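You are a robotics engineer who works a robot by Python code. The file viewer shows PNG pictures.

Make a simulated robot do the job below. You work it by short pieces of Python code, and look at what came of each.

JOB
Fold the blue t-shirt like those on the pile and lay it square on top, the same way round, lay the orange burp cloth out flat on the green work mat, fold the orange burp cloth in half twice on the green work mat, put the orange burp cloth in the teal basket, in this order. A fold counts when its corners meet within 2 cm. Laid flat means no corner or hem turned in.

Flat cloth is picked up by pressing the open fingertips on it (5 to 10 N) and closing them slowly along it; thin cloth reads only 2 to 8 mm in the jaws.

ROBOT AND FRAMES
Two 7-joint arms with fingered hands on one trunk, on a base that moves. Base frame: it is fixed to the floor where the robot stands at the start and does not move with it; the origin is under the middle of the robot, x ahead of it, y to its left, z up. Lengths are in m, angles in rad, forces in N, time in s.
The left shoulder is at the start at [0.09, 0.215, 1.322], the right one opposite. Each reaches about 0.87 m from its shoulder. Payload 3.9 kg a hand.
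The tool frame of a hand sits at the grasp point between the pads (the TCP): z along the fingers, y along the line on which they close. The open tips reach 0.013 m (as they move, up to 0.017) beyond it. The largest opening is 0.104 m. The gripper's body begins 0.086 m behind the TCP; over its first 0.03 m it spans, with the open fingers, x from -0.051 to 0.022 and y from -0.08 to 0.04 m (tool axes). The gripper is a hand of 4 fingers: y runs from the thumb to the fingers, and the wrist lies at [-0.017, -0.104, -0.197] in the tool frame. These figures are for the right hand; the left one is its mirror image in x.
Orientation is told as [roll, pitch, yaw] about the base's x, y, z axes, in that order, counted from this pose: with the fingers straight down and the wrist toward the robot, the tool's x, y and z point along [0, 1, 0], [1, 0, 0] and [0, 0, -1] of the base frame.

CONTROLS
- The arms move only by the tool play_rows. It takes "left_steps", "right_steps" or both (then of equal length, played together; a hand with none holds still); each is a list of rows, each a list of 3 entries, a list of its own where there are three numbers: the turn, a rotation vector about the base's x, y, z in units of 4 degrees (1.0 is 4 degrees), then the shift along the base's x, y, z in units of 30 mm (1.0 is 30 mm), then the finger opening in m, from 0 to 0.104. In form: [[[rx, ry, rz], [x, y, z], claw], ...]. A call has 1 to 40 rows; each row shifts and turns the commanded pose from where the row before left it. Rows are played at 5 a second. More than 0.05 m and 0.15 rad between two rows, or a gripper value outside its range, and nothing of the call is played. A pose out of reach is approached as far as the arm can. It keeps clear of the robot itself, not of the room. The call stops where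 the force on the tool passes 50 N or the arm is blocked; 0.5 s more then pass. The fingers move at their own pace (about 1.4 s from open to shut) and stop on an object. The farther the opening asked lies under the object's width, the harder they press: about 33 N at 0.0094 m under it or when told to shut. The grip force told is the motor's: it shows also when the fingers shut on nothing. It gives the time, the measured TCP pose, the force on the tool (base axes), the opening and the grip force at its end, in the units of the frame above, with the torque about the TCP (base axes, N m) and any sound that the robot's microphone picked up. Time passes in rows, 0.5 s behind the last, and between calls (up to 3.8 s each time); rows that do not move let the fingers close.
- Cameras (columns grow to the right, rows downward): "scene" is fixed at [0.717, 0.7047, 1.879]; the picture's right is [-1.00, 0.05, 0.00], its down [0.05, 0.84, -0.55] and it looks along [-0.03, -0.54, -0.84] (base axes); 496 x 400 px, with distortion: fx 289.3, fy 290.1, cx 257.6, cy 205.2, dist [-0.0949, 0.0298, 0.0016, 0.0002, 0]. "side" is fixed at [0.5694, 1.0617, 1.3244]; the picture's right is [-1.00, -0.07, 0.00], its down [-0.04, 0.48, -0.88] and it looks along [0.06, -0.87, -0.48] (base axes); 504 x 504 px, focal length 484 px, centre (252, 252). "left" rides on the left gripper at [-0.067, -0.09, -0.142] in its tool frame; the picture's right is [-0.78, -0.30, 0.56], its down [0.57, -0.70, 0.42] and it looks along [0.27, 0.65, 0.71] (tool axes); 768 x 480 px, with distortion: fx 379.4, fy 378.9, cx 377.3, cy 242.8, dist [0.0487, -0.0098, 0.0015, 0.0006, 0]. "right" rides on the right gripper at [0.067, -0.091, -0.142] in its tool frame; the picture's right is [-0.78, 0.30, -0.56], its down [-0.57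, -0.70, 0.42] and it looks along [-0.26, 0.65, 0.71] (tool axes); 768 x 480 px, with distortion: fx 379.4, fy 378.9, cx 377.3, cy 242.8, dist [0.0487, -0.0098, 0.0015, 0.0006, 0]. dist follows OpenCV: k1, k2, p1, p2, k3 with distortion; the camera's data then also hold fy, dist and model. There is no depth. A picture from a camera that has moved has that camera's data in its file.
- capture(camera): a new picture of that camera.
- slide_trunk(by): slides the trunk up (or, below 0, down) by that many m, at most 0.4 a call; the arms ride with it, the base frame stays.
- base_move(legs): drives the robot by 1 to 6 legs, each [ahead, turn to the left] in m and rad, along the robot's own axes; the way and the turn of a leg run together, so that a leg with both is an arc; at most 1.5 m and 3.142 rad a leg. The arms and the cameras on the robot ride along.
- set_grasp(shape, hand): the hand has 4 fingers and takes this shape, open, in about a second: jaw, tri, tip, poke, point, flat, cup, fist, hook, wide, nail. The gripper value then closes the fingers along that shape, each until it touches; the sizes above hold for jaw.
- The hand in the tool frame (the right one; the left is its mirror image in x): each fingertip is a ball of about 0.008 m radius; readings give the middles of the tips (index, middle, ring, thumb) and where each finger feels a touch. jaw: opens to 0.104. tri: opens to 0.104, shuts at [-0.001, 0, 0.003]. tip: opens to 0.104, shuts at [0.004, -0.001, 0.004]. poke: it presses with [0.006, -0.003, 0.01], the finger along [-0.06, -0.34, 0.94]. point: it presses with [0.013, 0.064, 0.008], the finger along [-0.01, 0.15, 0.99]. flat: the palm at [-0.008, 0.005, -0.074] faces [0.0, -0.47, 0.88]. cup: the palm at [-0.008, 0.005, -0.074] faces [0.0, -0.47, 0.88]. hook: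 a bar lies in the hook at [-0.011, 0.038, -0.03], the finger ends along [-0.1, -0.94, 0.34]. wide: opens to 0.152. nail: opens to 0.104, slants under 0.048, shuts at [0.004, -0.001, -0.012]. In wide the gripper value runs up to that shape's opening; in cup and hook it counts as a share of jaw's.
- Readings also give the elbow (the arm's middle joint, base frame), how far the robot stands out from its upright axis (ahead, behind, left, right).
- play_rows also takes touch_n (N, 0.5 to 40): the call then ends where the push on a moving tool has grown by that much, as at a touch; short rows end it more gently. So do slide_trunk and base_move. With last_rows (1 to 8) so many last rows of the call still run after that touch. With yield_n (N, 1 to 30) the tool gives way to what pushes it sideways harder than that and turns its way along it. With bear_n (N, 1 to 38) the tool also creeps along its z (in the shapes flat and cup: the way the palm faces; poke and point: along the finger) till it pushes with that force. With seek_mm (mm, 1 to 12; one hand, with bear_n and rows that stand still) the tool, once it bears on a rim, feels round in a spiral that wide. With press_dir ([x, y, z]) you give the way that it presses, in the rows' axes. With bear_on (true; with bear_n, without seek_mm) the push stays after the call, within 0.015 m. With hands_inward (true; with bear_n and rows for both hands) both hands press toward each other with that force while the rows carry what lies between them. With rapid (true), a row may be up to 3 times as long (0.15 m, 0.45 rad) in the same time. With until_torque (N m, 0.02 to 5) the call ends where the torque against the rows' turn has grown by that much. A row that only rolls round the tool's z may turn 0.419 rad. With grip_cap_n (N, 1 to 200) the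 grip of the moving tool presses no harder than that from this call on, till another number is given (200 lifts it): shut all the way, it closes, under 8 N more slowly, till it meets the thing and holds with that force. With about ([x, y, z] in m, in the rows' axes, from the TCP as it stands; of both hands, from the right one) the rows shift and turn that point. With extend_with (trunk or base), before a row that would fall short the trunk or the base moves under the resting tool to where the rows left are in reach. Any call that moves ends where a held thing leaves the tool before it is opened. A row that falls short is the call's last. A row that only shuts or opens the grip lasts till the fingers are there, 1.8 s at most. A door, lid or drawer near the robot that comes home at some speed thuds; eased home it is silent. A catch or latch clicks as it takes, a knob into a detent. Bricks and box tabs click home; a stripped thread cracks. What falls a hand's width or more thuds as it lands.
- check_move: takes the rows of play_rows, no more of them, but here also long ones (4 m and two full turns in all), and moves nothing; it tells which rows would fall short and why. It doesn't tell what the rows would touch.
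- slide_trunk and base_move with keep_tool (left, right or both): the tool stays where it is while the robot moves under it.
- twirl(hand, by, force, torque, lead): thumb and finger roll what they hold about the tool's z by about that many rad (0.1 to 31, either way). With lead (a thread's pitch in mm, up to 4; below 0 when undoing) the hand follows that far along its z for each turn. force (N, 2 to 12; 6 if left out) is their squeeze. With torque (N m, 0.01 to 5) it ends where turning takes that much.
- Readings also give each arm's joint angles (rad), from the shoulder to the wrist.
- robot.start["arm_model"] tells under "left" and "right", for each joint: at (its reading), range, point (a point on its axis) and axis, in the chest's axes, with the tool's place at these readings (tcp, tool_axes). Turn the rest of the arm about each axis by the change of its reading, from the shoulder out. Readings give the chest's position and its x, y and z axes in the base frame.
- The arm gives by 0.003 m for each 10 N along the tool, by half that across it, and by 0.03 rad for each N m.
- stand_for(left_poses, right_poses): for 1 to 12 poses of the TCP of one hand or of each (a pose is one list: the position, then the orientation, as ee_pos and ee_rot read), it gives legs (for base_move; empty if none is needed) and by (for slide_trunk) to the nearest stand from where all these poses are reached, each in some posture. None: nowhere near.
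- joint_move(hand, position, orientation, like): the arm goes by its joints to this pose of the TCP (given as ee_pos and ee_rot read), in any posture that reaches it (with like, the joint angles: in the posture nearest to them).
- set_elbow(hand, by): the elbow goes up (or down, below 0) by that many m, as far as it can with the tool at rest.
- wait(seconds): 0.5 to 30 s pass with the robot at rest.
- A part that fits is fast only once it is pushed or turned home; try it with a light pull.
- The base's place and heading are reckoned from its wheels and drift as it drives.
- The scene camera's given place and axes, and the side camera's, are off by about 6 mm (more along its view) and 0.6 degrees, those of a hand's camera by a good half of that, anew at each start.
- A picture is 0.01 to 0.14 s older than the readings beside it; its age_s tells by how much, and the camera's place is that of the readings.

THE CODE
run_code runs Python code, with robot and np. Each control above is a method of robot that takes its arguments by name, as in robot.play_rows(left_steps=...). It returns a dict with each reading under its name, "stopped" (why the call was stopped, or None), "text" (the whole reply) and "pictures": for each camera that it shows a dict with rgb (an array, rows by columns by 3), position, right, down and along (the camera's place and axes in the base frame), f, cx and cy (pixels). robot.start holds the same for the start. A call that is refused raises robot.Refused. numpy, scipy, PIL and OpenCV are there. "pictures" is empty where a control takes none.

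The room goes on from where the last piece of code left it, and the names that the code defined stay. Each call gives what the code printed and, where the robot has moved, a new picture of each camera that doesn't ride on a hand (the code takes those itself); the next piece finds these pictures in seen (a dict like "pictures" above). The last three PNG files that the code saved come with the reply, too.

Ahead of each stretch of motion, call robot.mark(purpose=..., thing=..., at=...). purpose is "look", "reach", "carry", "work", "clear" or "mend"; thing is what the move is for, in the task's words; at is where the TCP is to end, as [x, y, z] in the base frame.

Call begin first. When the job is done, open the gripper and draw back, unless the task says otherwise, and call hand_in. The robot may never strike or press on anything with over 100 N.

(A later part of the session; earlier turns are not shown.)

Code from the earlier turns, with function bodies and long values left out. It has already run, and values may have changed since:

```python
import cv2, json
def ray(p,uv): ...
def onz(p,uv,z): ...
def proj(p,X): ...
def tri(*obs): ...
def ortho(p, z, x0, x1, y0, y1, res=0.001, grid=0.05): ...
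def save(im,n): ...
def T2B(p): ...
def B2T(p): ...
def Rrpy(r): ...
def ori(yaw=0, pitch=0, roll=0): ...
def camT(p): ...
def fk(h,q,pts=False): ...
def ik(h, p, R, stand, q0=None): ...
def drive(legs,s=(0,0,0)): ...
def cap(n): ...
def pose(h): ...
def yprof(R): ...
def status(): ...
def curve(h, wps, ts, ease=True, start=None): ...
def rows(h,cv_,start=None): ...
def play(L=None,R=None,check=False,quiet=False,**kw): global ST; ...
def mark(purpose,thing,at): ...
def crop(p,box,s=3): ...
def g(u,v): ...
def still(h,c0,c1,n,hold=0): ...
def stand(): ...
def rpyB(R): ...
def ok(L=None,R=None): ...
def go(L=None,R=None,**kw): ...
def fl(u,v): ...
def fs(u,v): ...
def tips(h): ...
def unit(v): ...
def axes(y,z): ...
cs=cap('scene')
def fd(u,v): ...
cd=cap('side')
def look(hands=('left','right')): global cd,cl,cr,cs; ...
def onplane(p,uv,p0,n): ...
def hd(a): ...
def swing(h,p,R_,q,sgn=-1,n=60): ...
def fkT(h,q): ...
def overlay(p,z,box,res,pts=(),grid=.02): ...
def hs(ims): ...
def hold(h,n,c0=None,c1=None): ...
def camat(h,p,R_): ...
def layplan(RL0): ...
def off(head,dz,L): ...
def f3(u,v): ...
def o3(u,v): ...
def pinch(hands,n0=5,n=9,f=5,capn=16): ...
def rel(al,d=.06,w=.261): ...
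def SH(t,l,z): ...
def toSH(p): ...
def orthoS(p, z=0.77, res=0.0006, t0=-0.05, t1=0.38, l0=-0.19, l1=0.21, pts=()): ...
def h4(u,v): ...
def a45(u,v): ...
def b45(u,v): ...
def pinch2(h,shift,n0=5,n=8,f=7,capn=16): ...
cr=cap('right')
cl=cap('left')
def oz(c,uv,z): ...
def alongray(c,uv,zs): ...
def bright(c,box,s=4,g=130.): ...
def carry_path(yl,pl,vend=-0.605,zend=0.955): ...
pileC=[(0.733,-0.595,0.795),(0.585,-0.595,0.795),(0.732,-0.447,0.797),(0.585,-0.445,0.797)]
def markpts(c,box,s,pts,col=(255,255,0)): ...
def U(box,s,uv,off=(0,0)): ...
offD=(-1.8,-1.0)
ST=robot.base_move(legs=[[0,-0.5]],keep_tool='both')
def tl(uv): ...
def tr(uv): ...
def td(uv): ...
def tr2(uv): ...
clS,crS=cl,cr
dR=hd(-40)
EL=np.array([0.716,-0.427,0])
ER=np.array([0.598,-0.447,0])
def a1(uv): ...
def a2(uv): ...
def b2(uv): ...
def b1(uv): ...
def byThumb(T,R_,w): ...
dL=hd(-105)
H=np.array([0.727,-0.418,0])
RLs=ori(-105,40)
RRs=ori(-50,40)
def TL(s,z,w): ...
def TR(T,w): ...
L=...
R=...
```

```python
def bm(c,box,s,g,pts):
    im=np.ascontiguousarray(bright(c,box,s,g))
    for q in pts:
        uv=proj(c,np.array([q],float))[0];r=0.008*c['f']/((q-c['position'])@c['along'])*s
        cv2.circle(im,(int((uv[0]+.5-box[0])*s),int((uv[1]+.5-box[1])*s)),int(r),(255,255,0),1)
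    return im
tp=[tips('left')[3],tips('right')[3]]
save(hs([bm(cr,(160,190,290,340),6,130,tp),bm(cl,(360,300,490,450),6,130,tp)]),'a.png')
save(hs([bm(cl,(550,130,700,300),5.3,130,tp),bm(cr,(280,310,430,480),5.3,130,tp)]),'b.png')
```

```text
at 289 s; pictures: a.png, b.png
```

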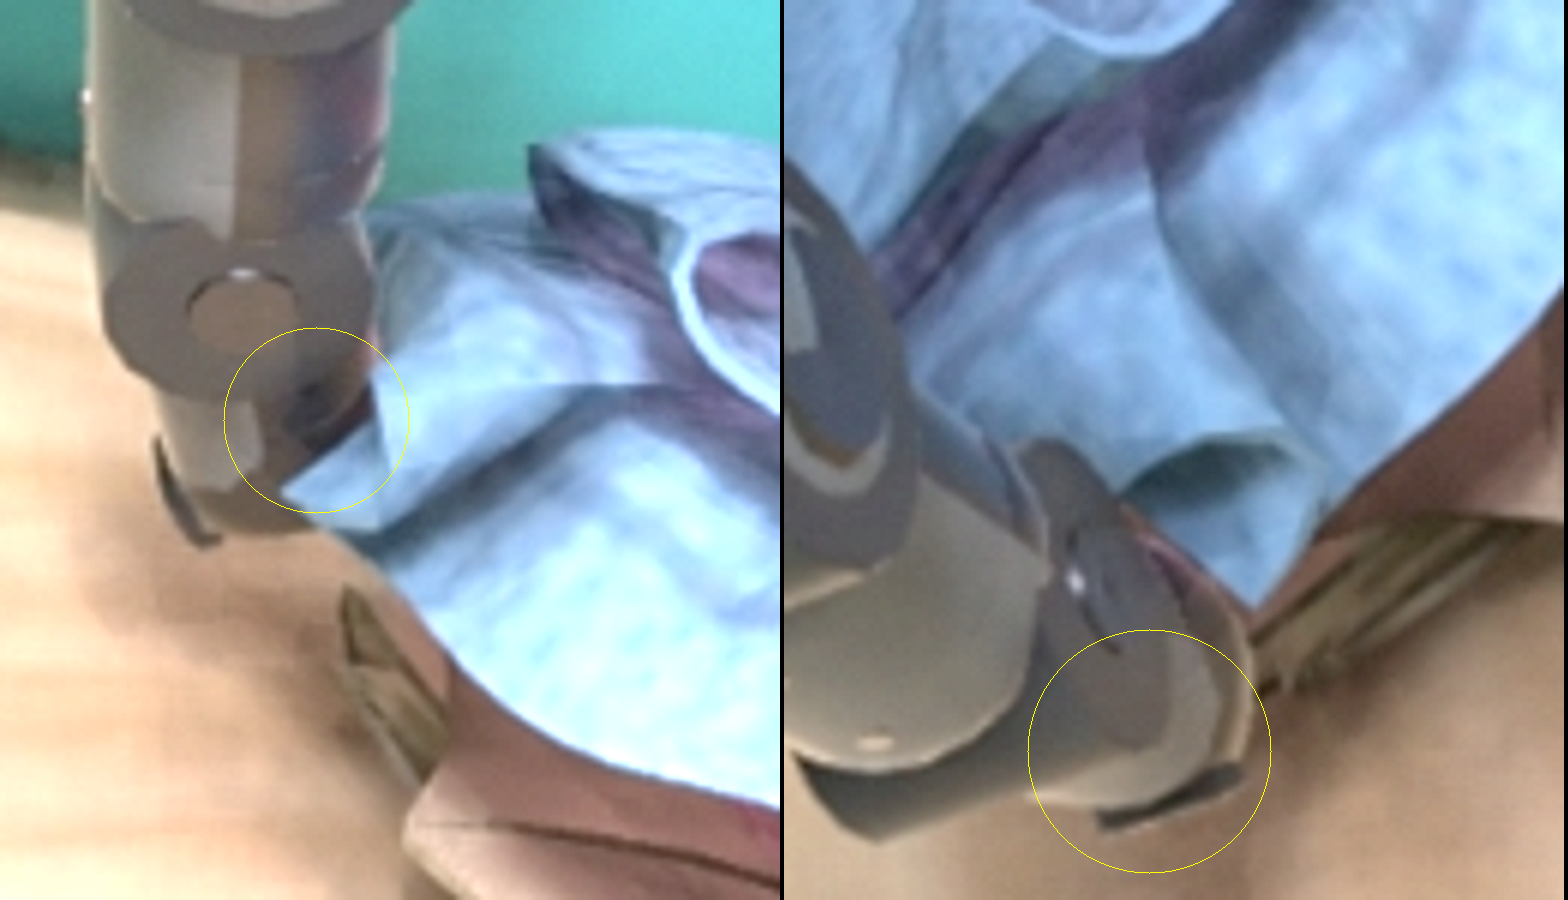

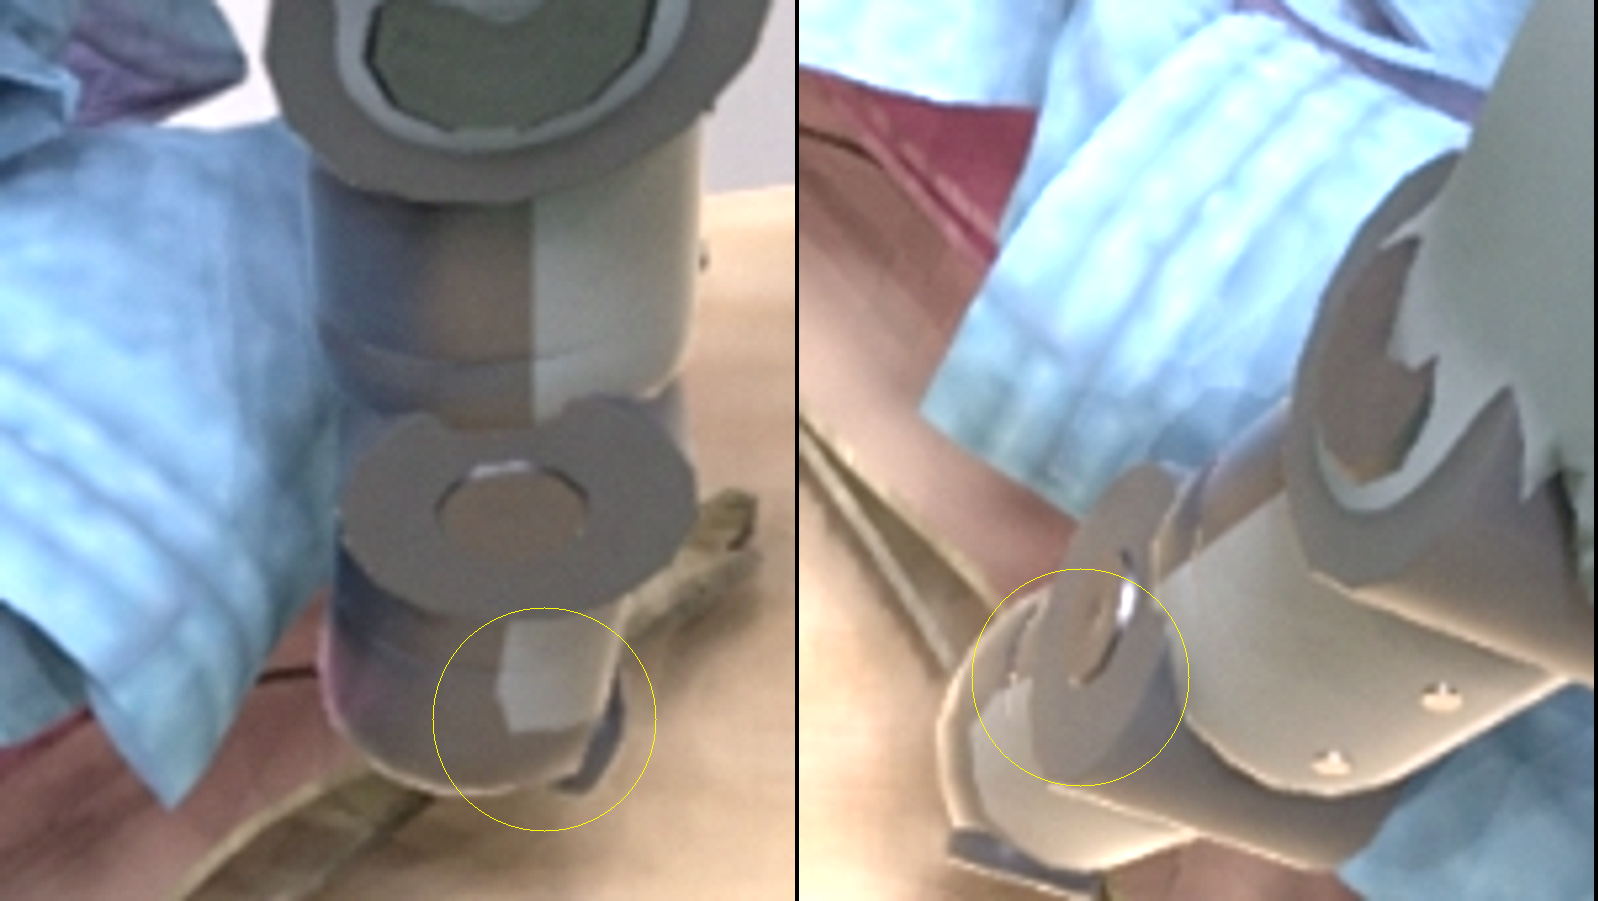

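```python
L=curve('left',[TL(0.006,0.797,0.066),TL(0.008,0.809,0.042),TL(0.013,0.817,0.02),TL(0.017,0.820,0.0),(None,None,0)],[2,5,8,11,13],ease=False)
R=curve('right',[TR((0.621,-0.415,0.797),0.074),TR((0.616,-0.422,0.812),0.045),TR((0.607,-0.437,0.820),0.02),TR((0.604,-0.443,0.822),0.0),(None,None,0)],[2,5,8,11,13],ease=False)
mark('mend','blue t-shirt',R[-1][0])
go(L,R,grip_cap_n=16)
look();print(tips('left'),tips('right'),ST['left_fingertips'],ST['right_fingertips'])
save(bright(cl,(300,80,720,440),3.2,150),'a.png')
save(bright(cr,(130,150,530,480),3.2,170),'b.png')
```

```text
t 291.9 stopped None
left [ 0.7232 -0.4412  0.8271] ypr [-105.3   40.2    0.5] F [-0.  -0.3 -0.3] w 0.0002 gf 16.1 elb [0.61 0.04 1.02] q [0.529, 0.668, -0.712, 1.447, 2.189, -0.723, -1.461]
right [ 0.6071 -0.447   0.8287] ypr [-50.1  40.1   0.1] F [0.5 0.6 0.1] w 0.0076 gf 16.5 elb [ 0.22 -0.54  0.96] q [0.365, 0.478, -1.386, 1.737, -0.864, -1.682, 1.847]
[[ 0.7149 -0.4468  0.8273]
 [ 0.7317 -0.4503  0.8261]
 [ 0.7512 -0.4487  0.8273]
 [ 0.7252 -0.4356  0.8171]] [[ 0.6179 -0.4486  0.8315]
 [ 0.6063 -0.462   0.8322]
 [ 0.5868 -0.4693  0.8312]
 [ 0.6025 -0.4408  0.8213]] [[-0.0065, 0.0059, 0.0047], [0.0106, 0.0043, 0.005], [0.029, 0.0, 0.0], [0.0005, -0.011, 0.0038]] [[0.0073, 0.008, 0.0031], [-0.0102, 0.0106, 0.0044], [-0.0298, 0.0047, 0.0007], [0.0005, -0.0106, 0.0007]]
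at 292 s; pictures: scene, side, a.png, b.png
```

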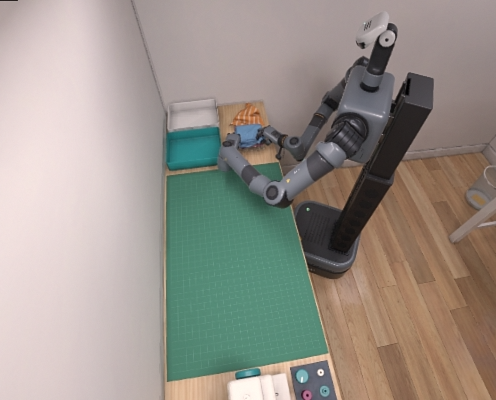

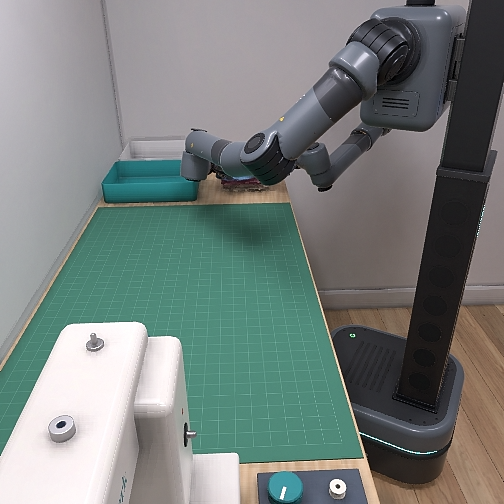

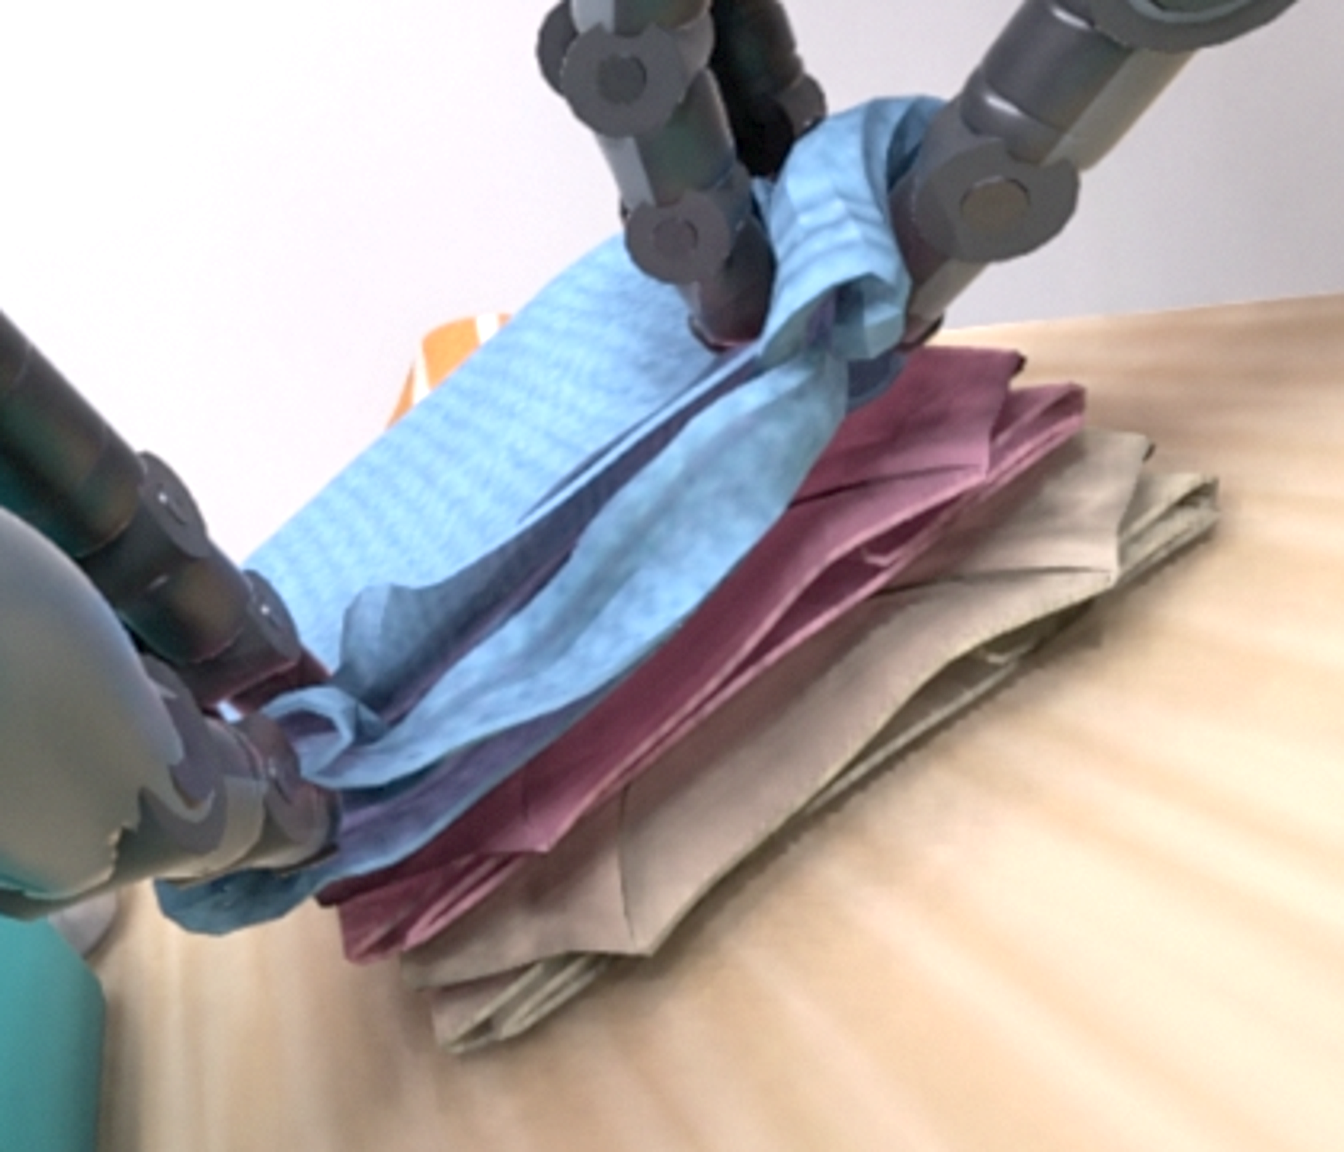

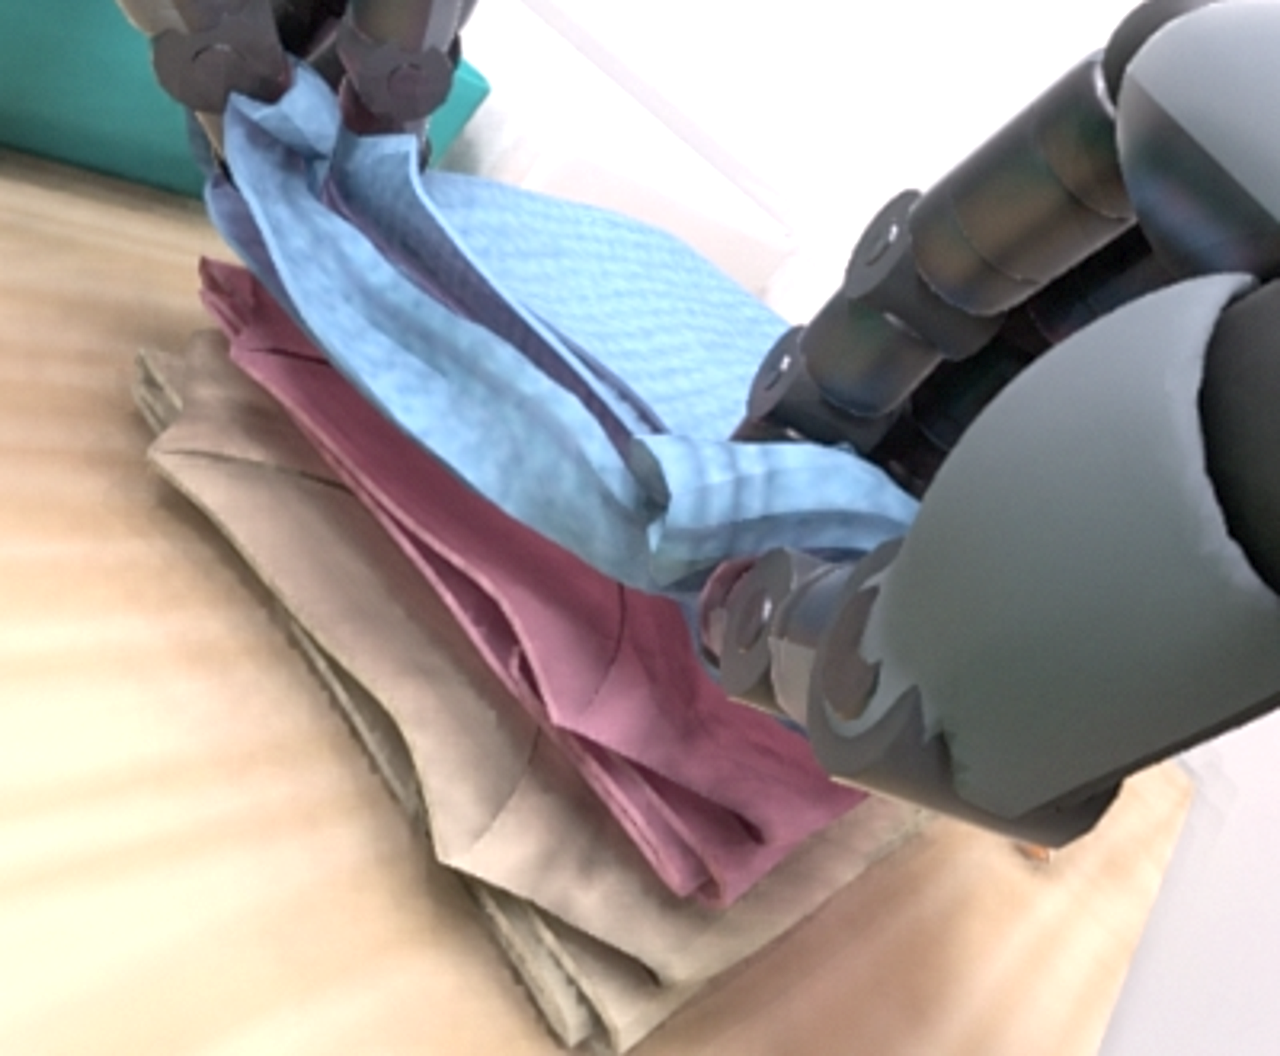

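```python
mark('mend','blue t-shirt',(0.606,-0.465,0.872))
L=curve('left',[((0.720,-0.458,0.872),ori(-100,25),0)],[6])
R=curve('right',[((0.606,-0.465,0.872),ori(-50,25),0)],[6])
go(L,R)
look();print(ST['left_fingertips'],ST['right_fingertips'])
save(bright(cl,(300,80,720,440),3.2,150),'a.png')
save(bright(cr,(130,150,530,480),3.2,170),'b.png')
save(hs([markpts(cd,(210,125,290,200),10,pileC),markpts(cs,(222,105,277,160),13.6,pileC)]),'c.png')
```

```text
t 293.6 stopped None
left [ 0.7183 -0.4576  0.8729] ypr [-100.    25.2   -0.1] F [ 0.2 -0.  -0.3] w 0.0002 gf 16.2 elb [0.67 0.03 1.12] q [0.895, 0.906, -1.175, 1.742, 1.806, -0.365, -0.689]
right [ 0.6066 -0.4633  0.8719] ypr [-49.9  25.2   0.1] F [0.3 0.3 0.4] w 0.0034 gf 15.9 elb [ 0.21 -0.56  0.97] q [0.365, 0.548, -1.213, 2.005, -0.567, -1.684, 1.618]
[[-0.0069, 0.0053, 0.0049], [0.0108, 0.0036, 0.0046], [0.029, 0.0, 0.0], [0.0013, -0.0116, 0.0035]] [[0.0079, 0.0067, 0.0038], [-0.0108, 0.0088, 0.005], [-0.0294, 0.0022, 0.0014], [0.001, -0.0121, 0.0021]]
at 294 s; pictures: scene, side, a.png, b.png, c.png
```

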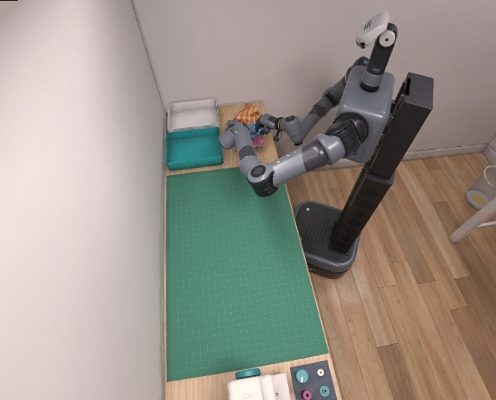

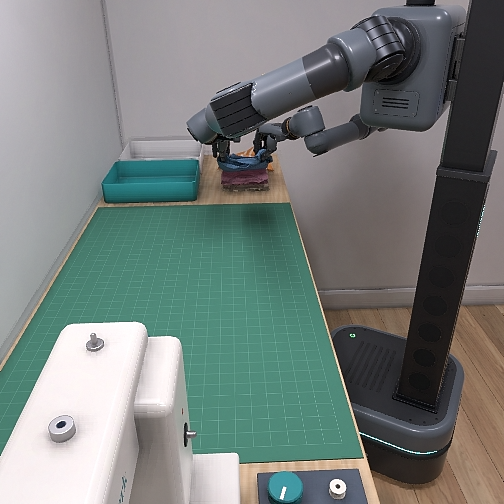

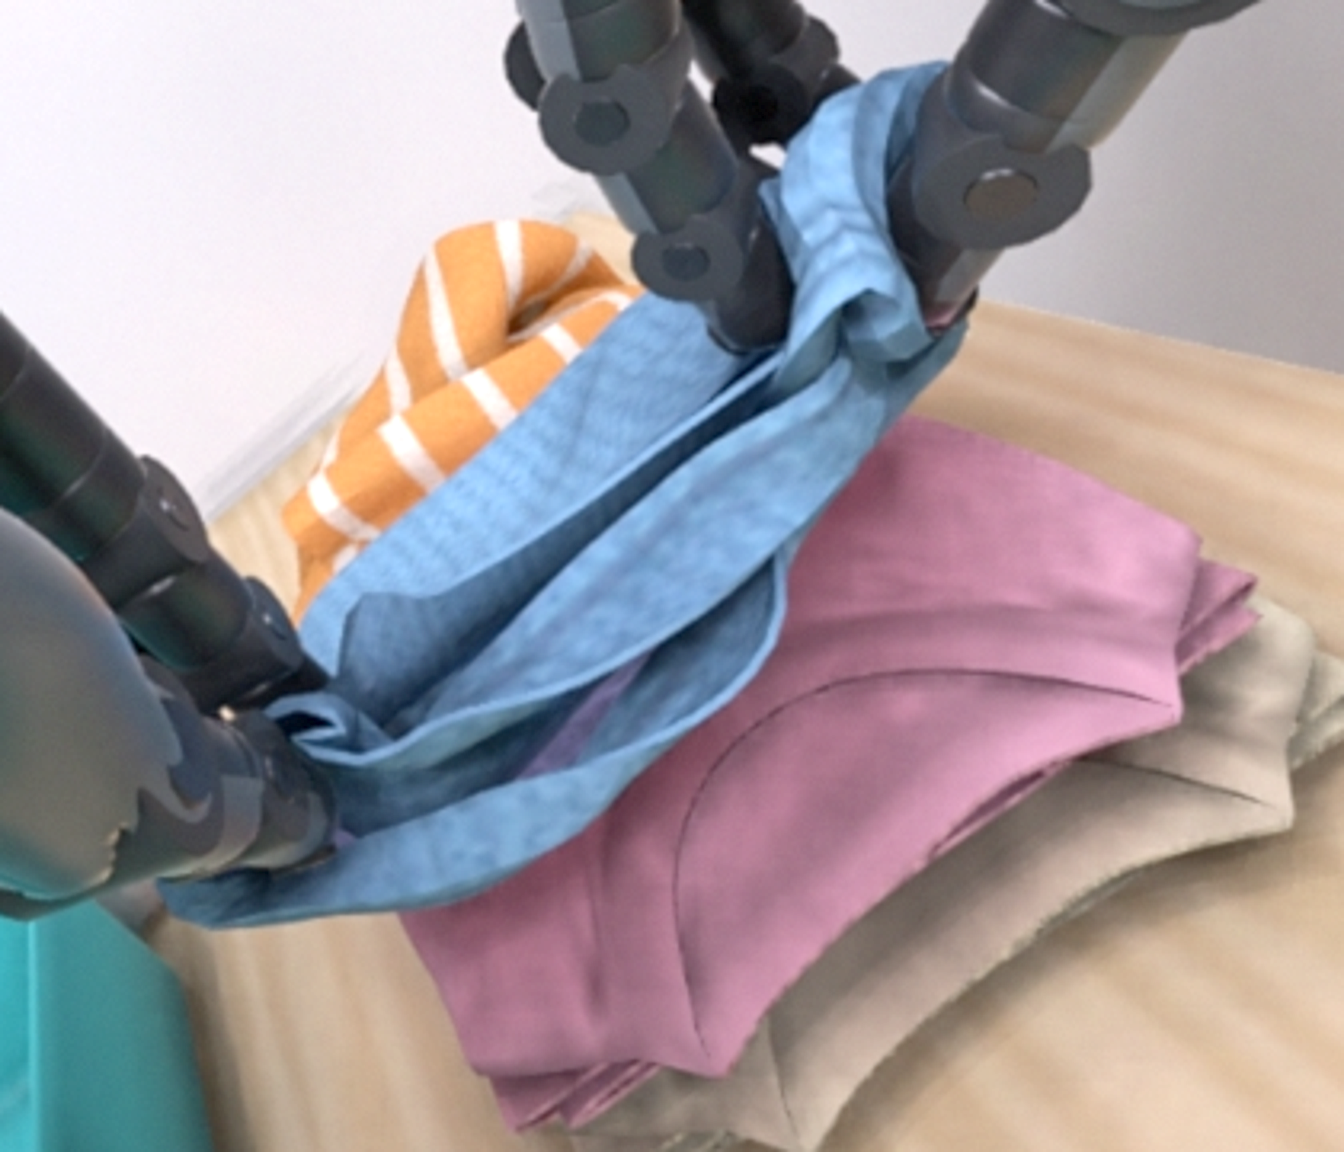

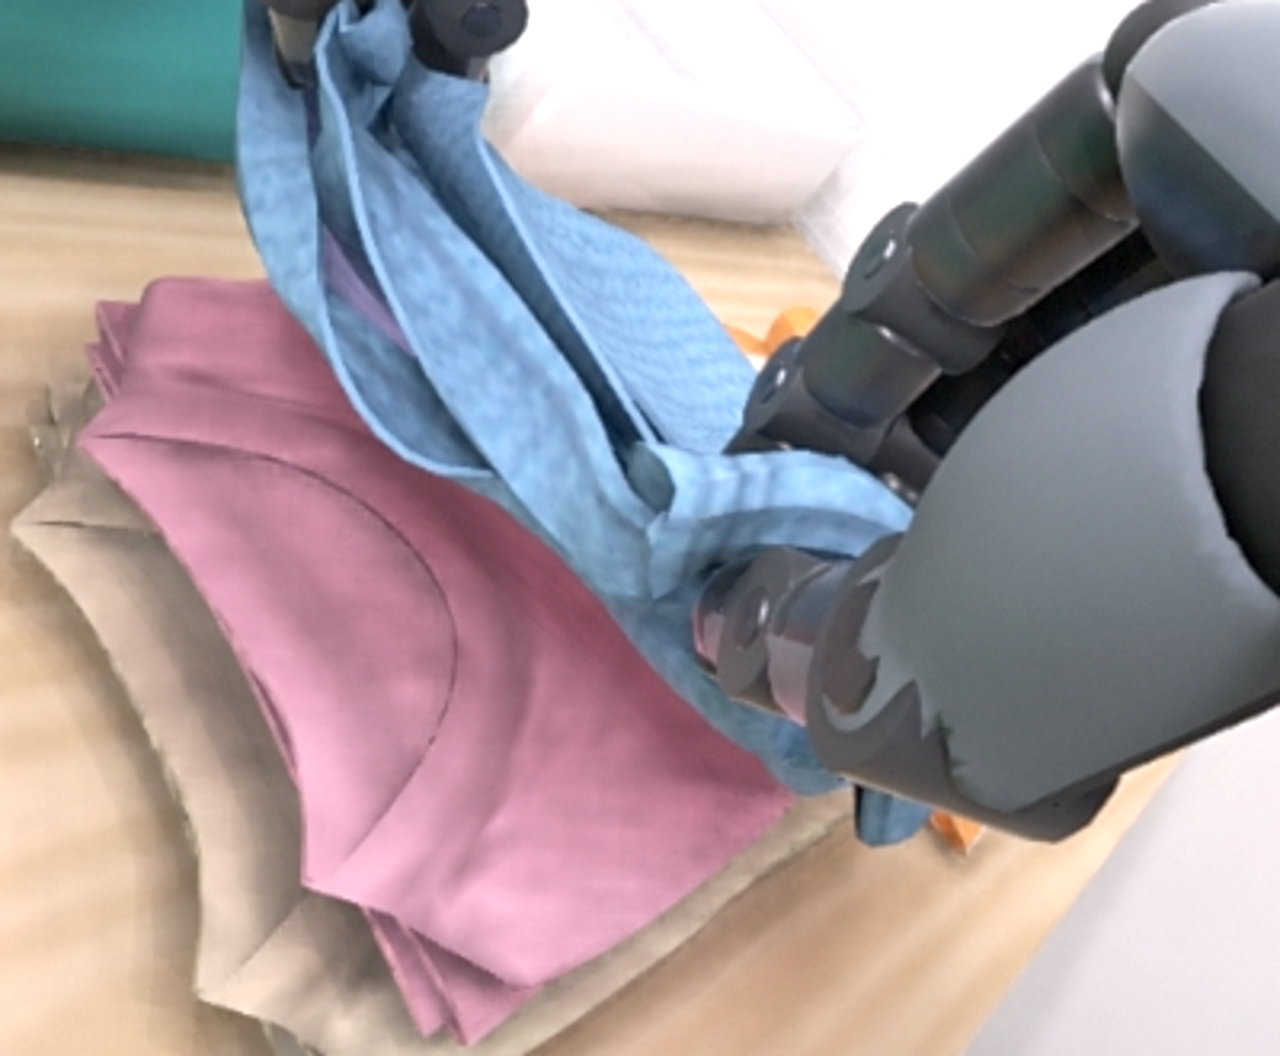

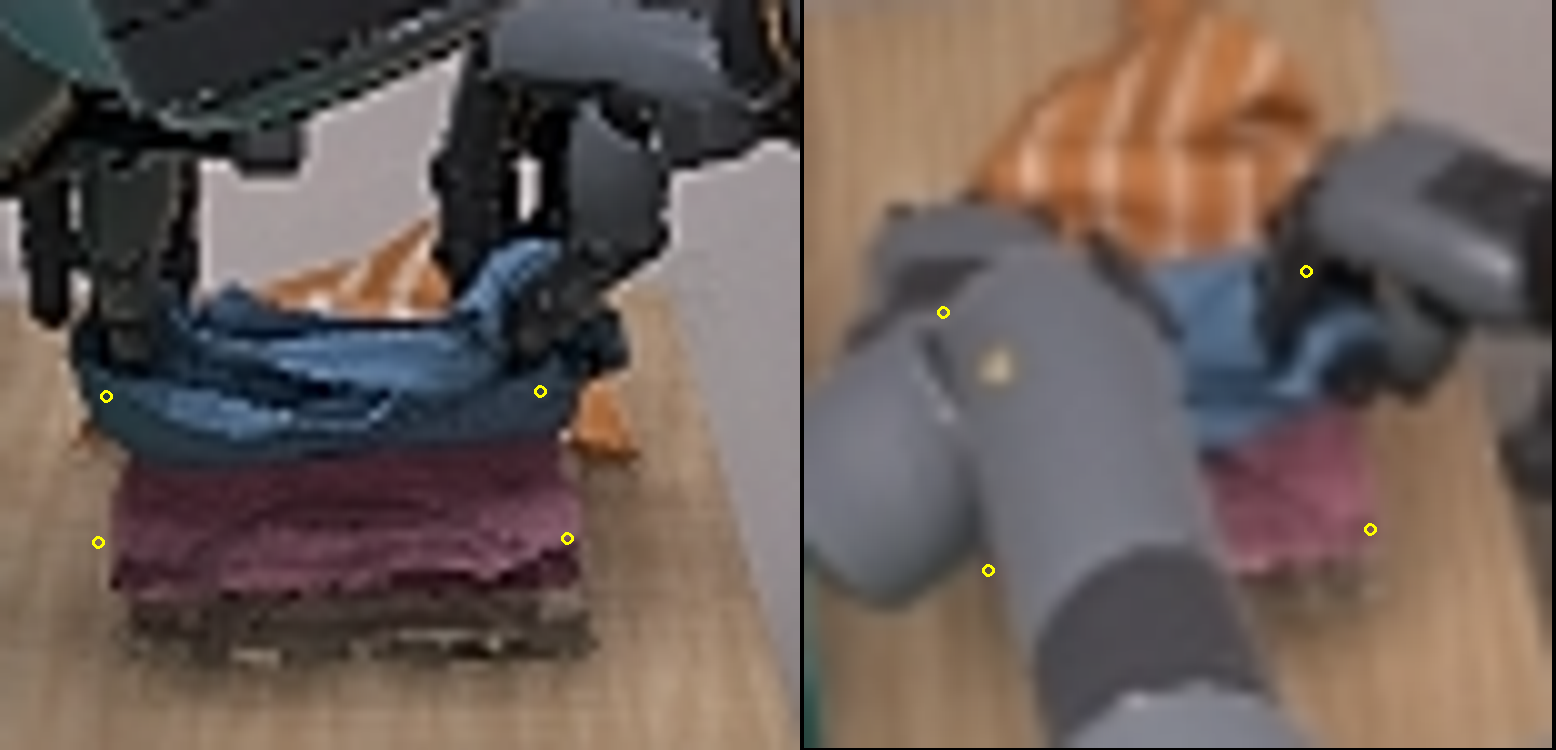

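```python
mark('mend','blue t-shirt',(0.607,-0.595,0.95))
L=curve('left',[((0.719,-0.50,0.925),ori(-97,22),0),((0.717,-0.565,0.952),ori(-95,20),0),((0.715,-0.603,0.955),ori(-95,20),0)],[5,10,15])
R=curve('right',[((0.606,-0.503,0.922),ori(-52,22),0),((0.605,-0.562,0.947),ori(-55,20),0),((0.604,-0.595,0.950),ori(-58,20),0)],[5,10,15])
go(L,R)
look();print(ST['left_fingertips'],ST['right_fingertips'])
save(hs([bright(cl,(300,80,768,480),1.7,170),bright(cr,(60,80,528,480),1.7,170)]),'a.png')
pts=pileC+[pose('left')[0],pose('right')[0]]
save(hs([markpts(cd,(210,110,280,200),10,pts),markpts(cs,(222,95,277,157),14.5,pts)]),'c.png')
```

```text
t 297.1 stopped None
left [ 0.7172 -0.6031  0.9542] ypr [-95.1  20.1  -0.3] F [-0.   0.7  0.2] w 0.0002 gf 16.2 elb [ 0.68 -0.1   1.16] q [1.264, 0.567, -1.318, 1.445, 1.44, -0.428, -0.059]
right [ 0.6041 -0.5964  0.9501] ypr [-57.9  20.1  -0.5] F [ 1.5 -0.2  0.5] w 0.0034 gf 16.0 elb [ 0.2  -0.61  1.01] q [0.379, 0.714, -0.824, 2.145, -0.234, -1.705, 1.421]
[[-0.0069, 0.0053, 0.0049], [0.0108, 0.0036, 0.0046], [0.029, 0.0, 0.0], [0.0013, -0.0116, 0.0035]] [[0.0079, 0.0067, 0.0038], [-0.0106, 0.0096, 0.0039], [-0.0298, 0.0011, 0.0012], [0.001, -0.0121, 0.0021]]
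at 297 s; pictures: scene, side, a.png, c.png
```

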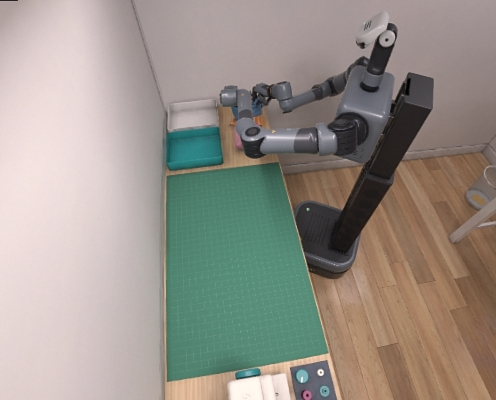

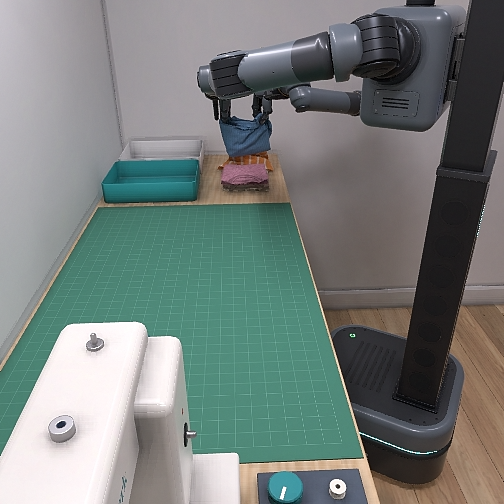

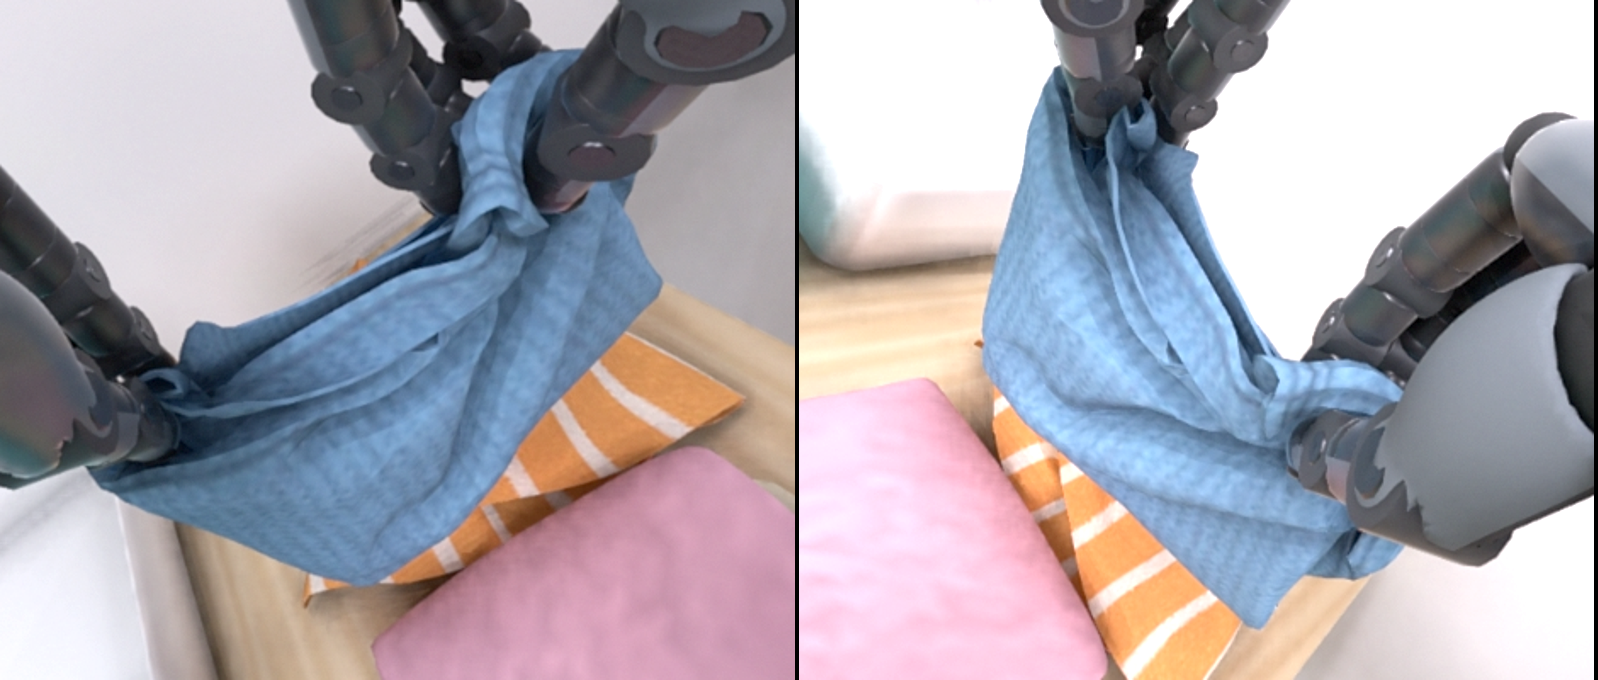

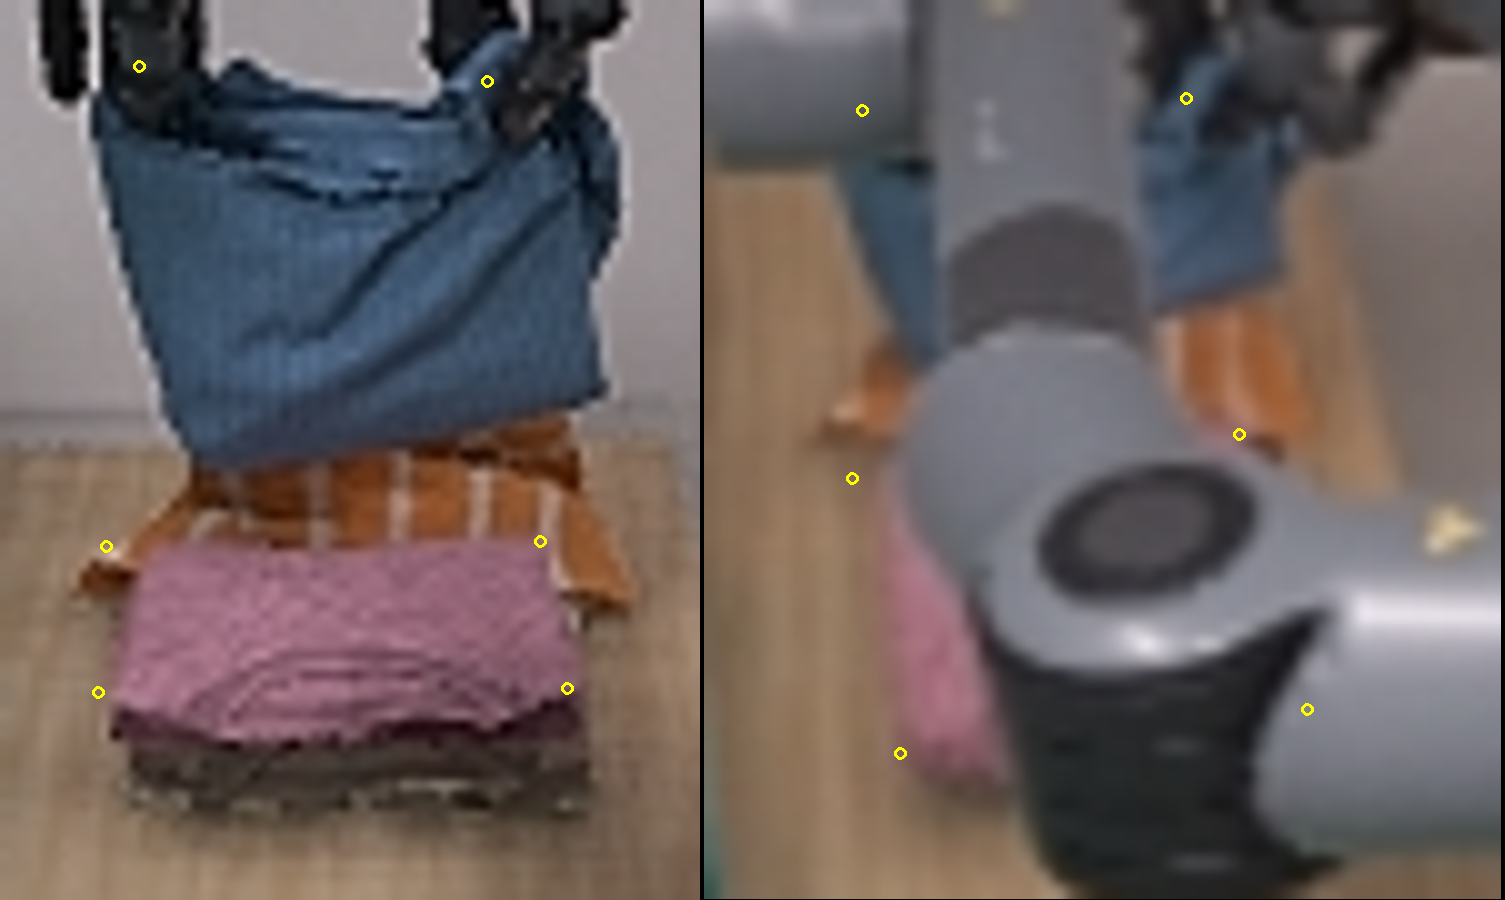

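```python
def la(uv): return (cl,U((300,80),1.7,uv))
def ra(uv): return (cr,U((60,80),1.7,(uv[0]-799,uv[1])))
def da(uv): return (cd,U((210,110),10,uv,offD))
print(tri(la((372,580)),ra((995,378)),da((205,468))))
print(tri(la((662,287)),ra((1258,628)),da((605,397))))
print('far neck',tri(la((195,323)),ra((1197,157))))
print('hem corner near',tri(la((545,228)),ra((1270,430))))
print(tips('left'),tips('right'))
save(bright(cl,(500,60,740,280),5,130),'a.png')
save(bright(cr,(260,240,450,460),5,130),'b.png')
```

```text
(array([ 0.7057, -0.6051,  0.8222]), [array([5.4, 5.5]), array([ 5.7, -3.5]), array([-0.2,  0.1])])
(array([ 0.5663, -0.6308,  0.8378]), [array([3.8, 3.2]), array([ 2.1, -4.8]), array([0.4, 0. ])])
far neck (array([ 0.6869, -0.5962,  0.9648]), [array([2.5, 4.3]), array([ 3.7, -1.9])])
hem corner near (array([ 0.6107, -0.584 ,  0.9367]), [array([2.5, 3.6]), array([ 3.2, -1.7])])
[[ 0.7097 -0.6091  0.9515]
 [ 0.7275 -0.609   0.9511]
 [ 0.746  -0.6058  0.9541]
 [ 0.7193 -0.5936  0.9469]] [[ 0.6148 -0.5987  0.9488]
 [ 0.6006 -0.6108  0.9498]
 [ 0.5796 -0.6134  0.9496]
 [ 0.5993 -0.5869  0.944 ]]
at 297 s; pictures: a.png, b.png
```

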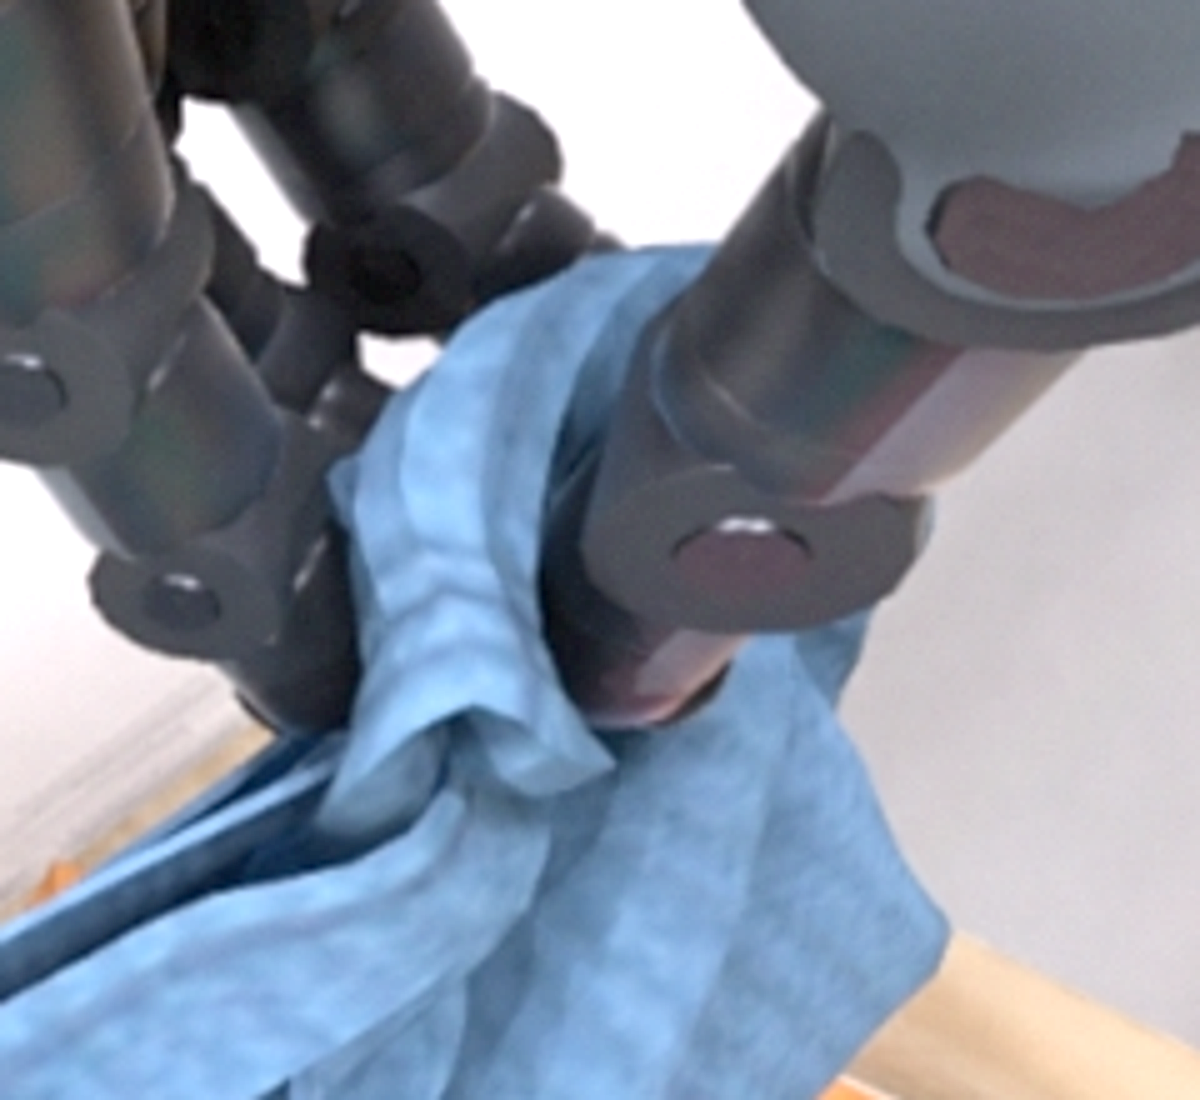

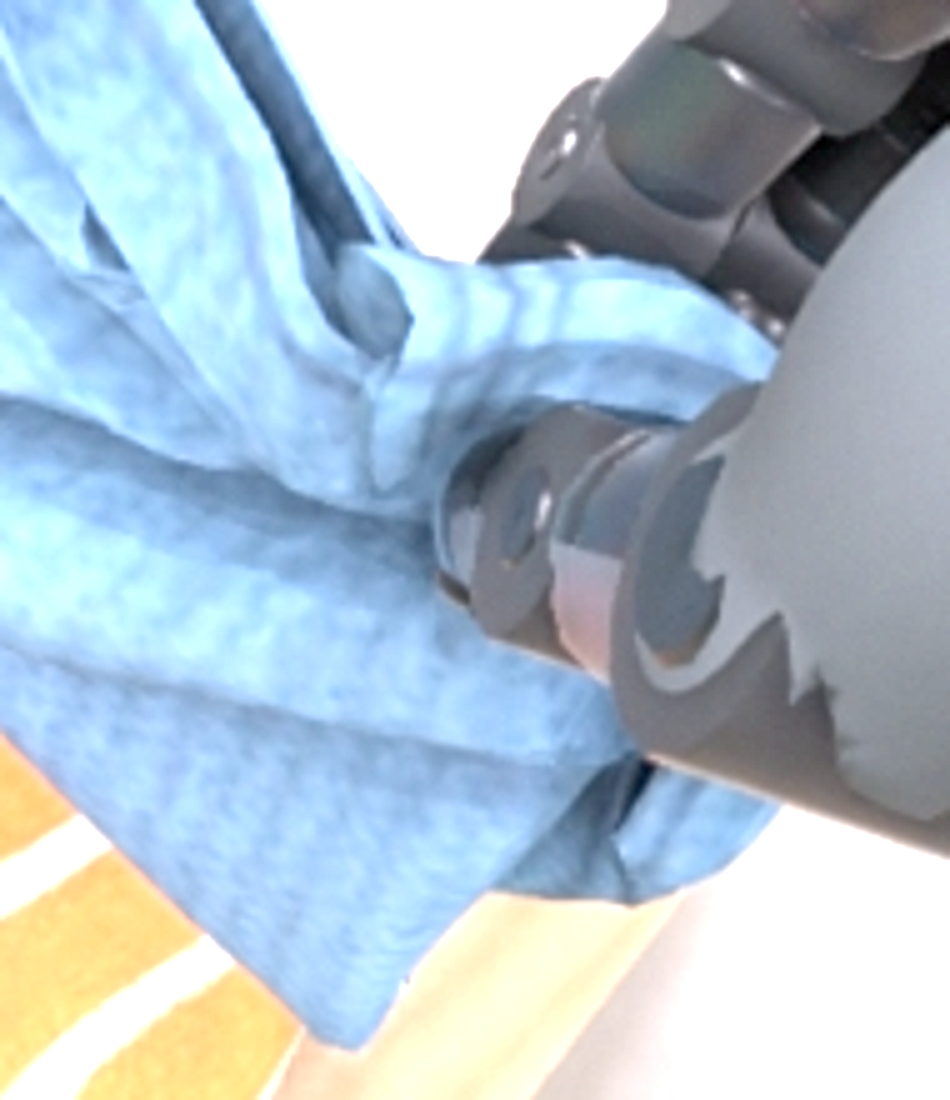

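```python
s=stand();qL=np.array(ST['left_joint angles']);qR=np.array(ST['right_joint angles'])
for p,yw in (((0.618,-0.262,0.78),-50),((0.63,-0.27,0.78),-40),((0.65,-0.29,0.78),-30),((0.65,-0.29,0.78),-15),((0.60,-0.385,0.78),-55),((0.60,-0.385,0.78),-65)):
    for pt in (10,20):
        print(p,yw,pt,ik('right',p,ori(yw,pt),s,qR))
def trial(ax,pr):
    d=hd(ax);x=hd(ax+90);pr=np.array(pr);pl=pr+0.108*x-0.018*d
    L=curve('left',[(pl+0.135*d+[0,0,0.18],ori(ax-5,20),0),(pl+0.135*d+[0,0,0.125],ori(ax-5,20),0),(pl+[0,0,0.02],ori(ax-5,20),0),(None,None,0)],[14,17,25,34])
    R=curve('right',[(pr+0.117*d+[0,0,0.16],ori(ax+30,20),0),(pr+0.117*d+[0,0,0.105],ori(ax+30,20),0),(pr+[0,0,0.02],ori(ax+25,20),0),(pr-0.02*d,ori(ax,9),0.04),(pr,ori(ax,20),0)],[14,17,25,31,34])
    print(ax,pr,pl.round(3),ok(L,R))
trial(-50,(0.618,-0.262,0.78));trial(-35,(0.635,-0.275,0.78));trial(-20,(0.62,-0.26,0.78))
```

```text
(0.618, -0.262, 0.78) -50 10 (np.float64(0.0), array([ 0.36,  0.01, -1.39,  1.53, -0.46, -1.77,  1.76]))
(0.618, -0.262, 0.78) -50 20 (np.float64(0.0), array([ 0.37, -0.01, -1.47,  1.44, -0.6 , -1.78,  1.83]))
(0.63, -0.27, 0.78) -40 10 (np.float64(0.0), array([ 0.39,  0.1 , -1.39,  1.6 , -0.43, -1.63,  1.64]))
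(0.63, -0.27, 0.78) -40 20 (np.float64(0.0), array([ 0.38,  0.09, -1.47,  1.53, -0.6 , -1.63,  1.74]))
(0.65, -0.29, 0.78) -30 10 (np.float64(0.0), array([ 0.42,  0.2 , -1.35,  1.66, -0.38, -1.46,  1.51]))
(0.65, -0.29, 0.78) -30 20 (np.float64(0.0), array([ 0.41,  0.21, -1.43,  1.61, -0.58, -1.44,  1.64]))
(0.65, -0.29, 0.78) -15 10 (np.float64(0.0), array([ 0.43,  0.32, -1.35,  1.76, -0.32, -1.25,  1.34]))
(0.65, -0.29, 0.78) -15 20 (np.float64(0.0), array([ 0.41,  0.35, -1.42,  1.72, -0.56, -1.19,  1.5 ]))
(0.6, -0.385, 0.78) -55 10 (np.float64(0.0), array([ 0.3 ,  0.3 , -1.24,  1.76, -0.44, -1.71,  1.71]))
(0.6, -0.385, 0.78) -55 20 (np.float64(0.0), array([ 0.31,  0.29, -1.33,  1.69, -0.6 , -1.72,  1.79]))
(0.6, -0.385, 0.78) -65 10 (np.float64(0.0), array([ 0.31,  0.21, -1.22,  1.68, -0.44, -1.82,  1.81]))
(0.6, -0.385, 0.78) -65 20 (np.float64(0.0), array([ 0.32,  0.19, -1.3 ,  1.59, -0.58, -1.85,  1.87]))
-50 [ 0.618 -0.262  0.78 ] [ 0.689 -0.179  0.78 ] True
-35 [ 0.635 -0.275  0.78 ] [ 0.682 -0.176  0.78 ] True
-20 [ 0.62 -0.26  0.78] [ 0.64  -0.152  0.78 ] True
at 297 s; pictures: scene, side
```

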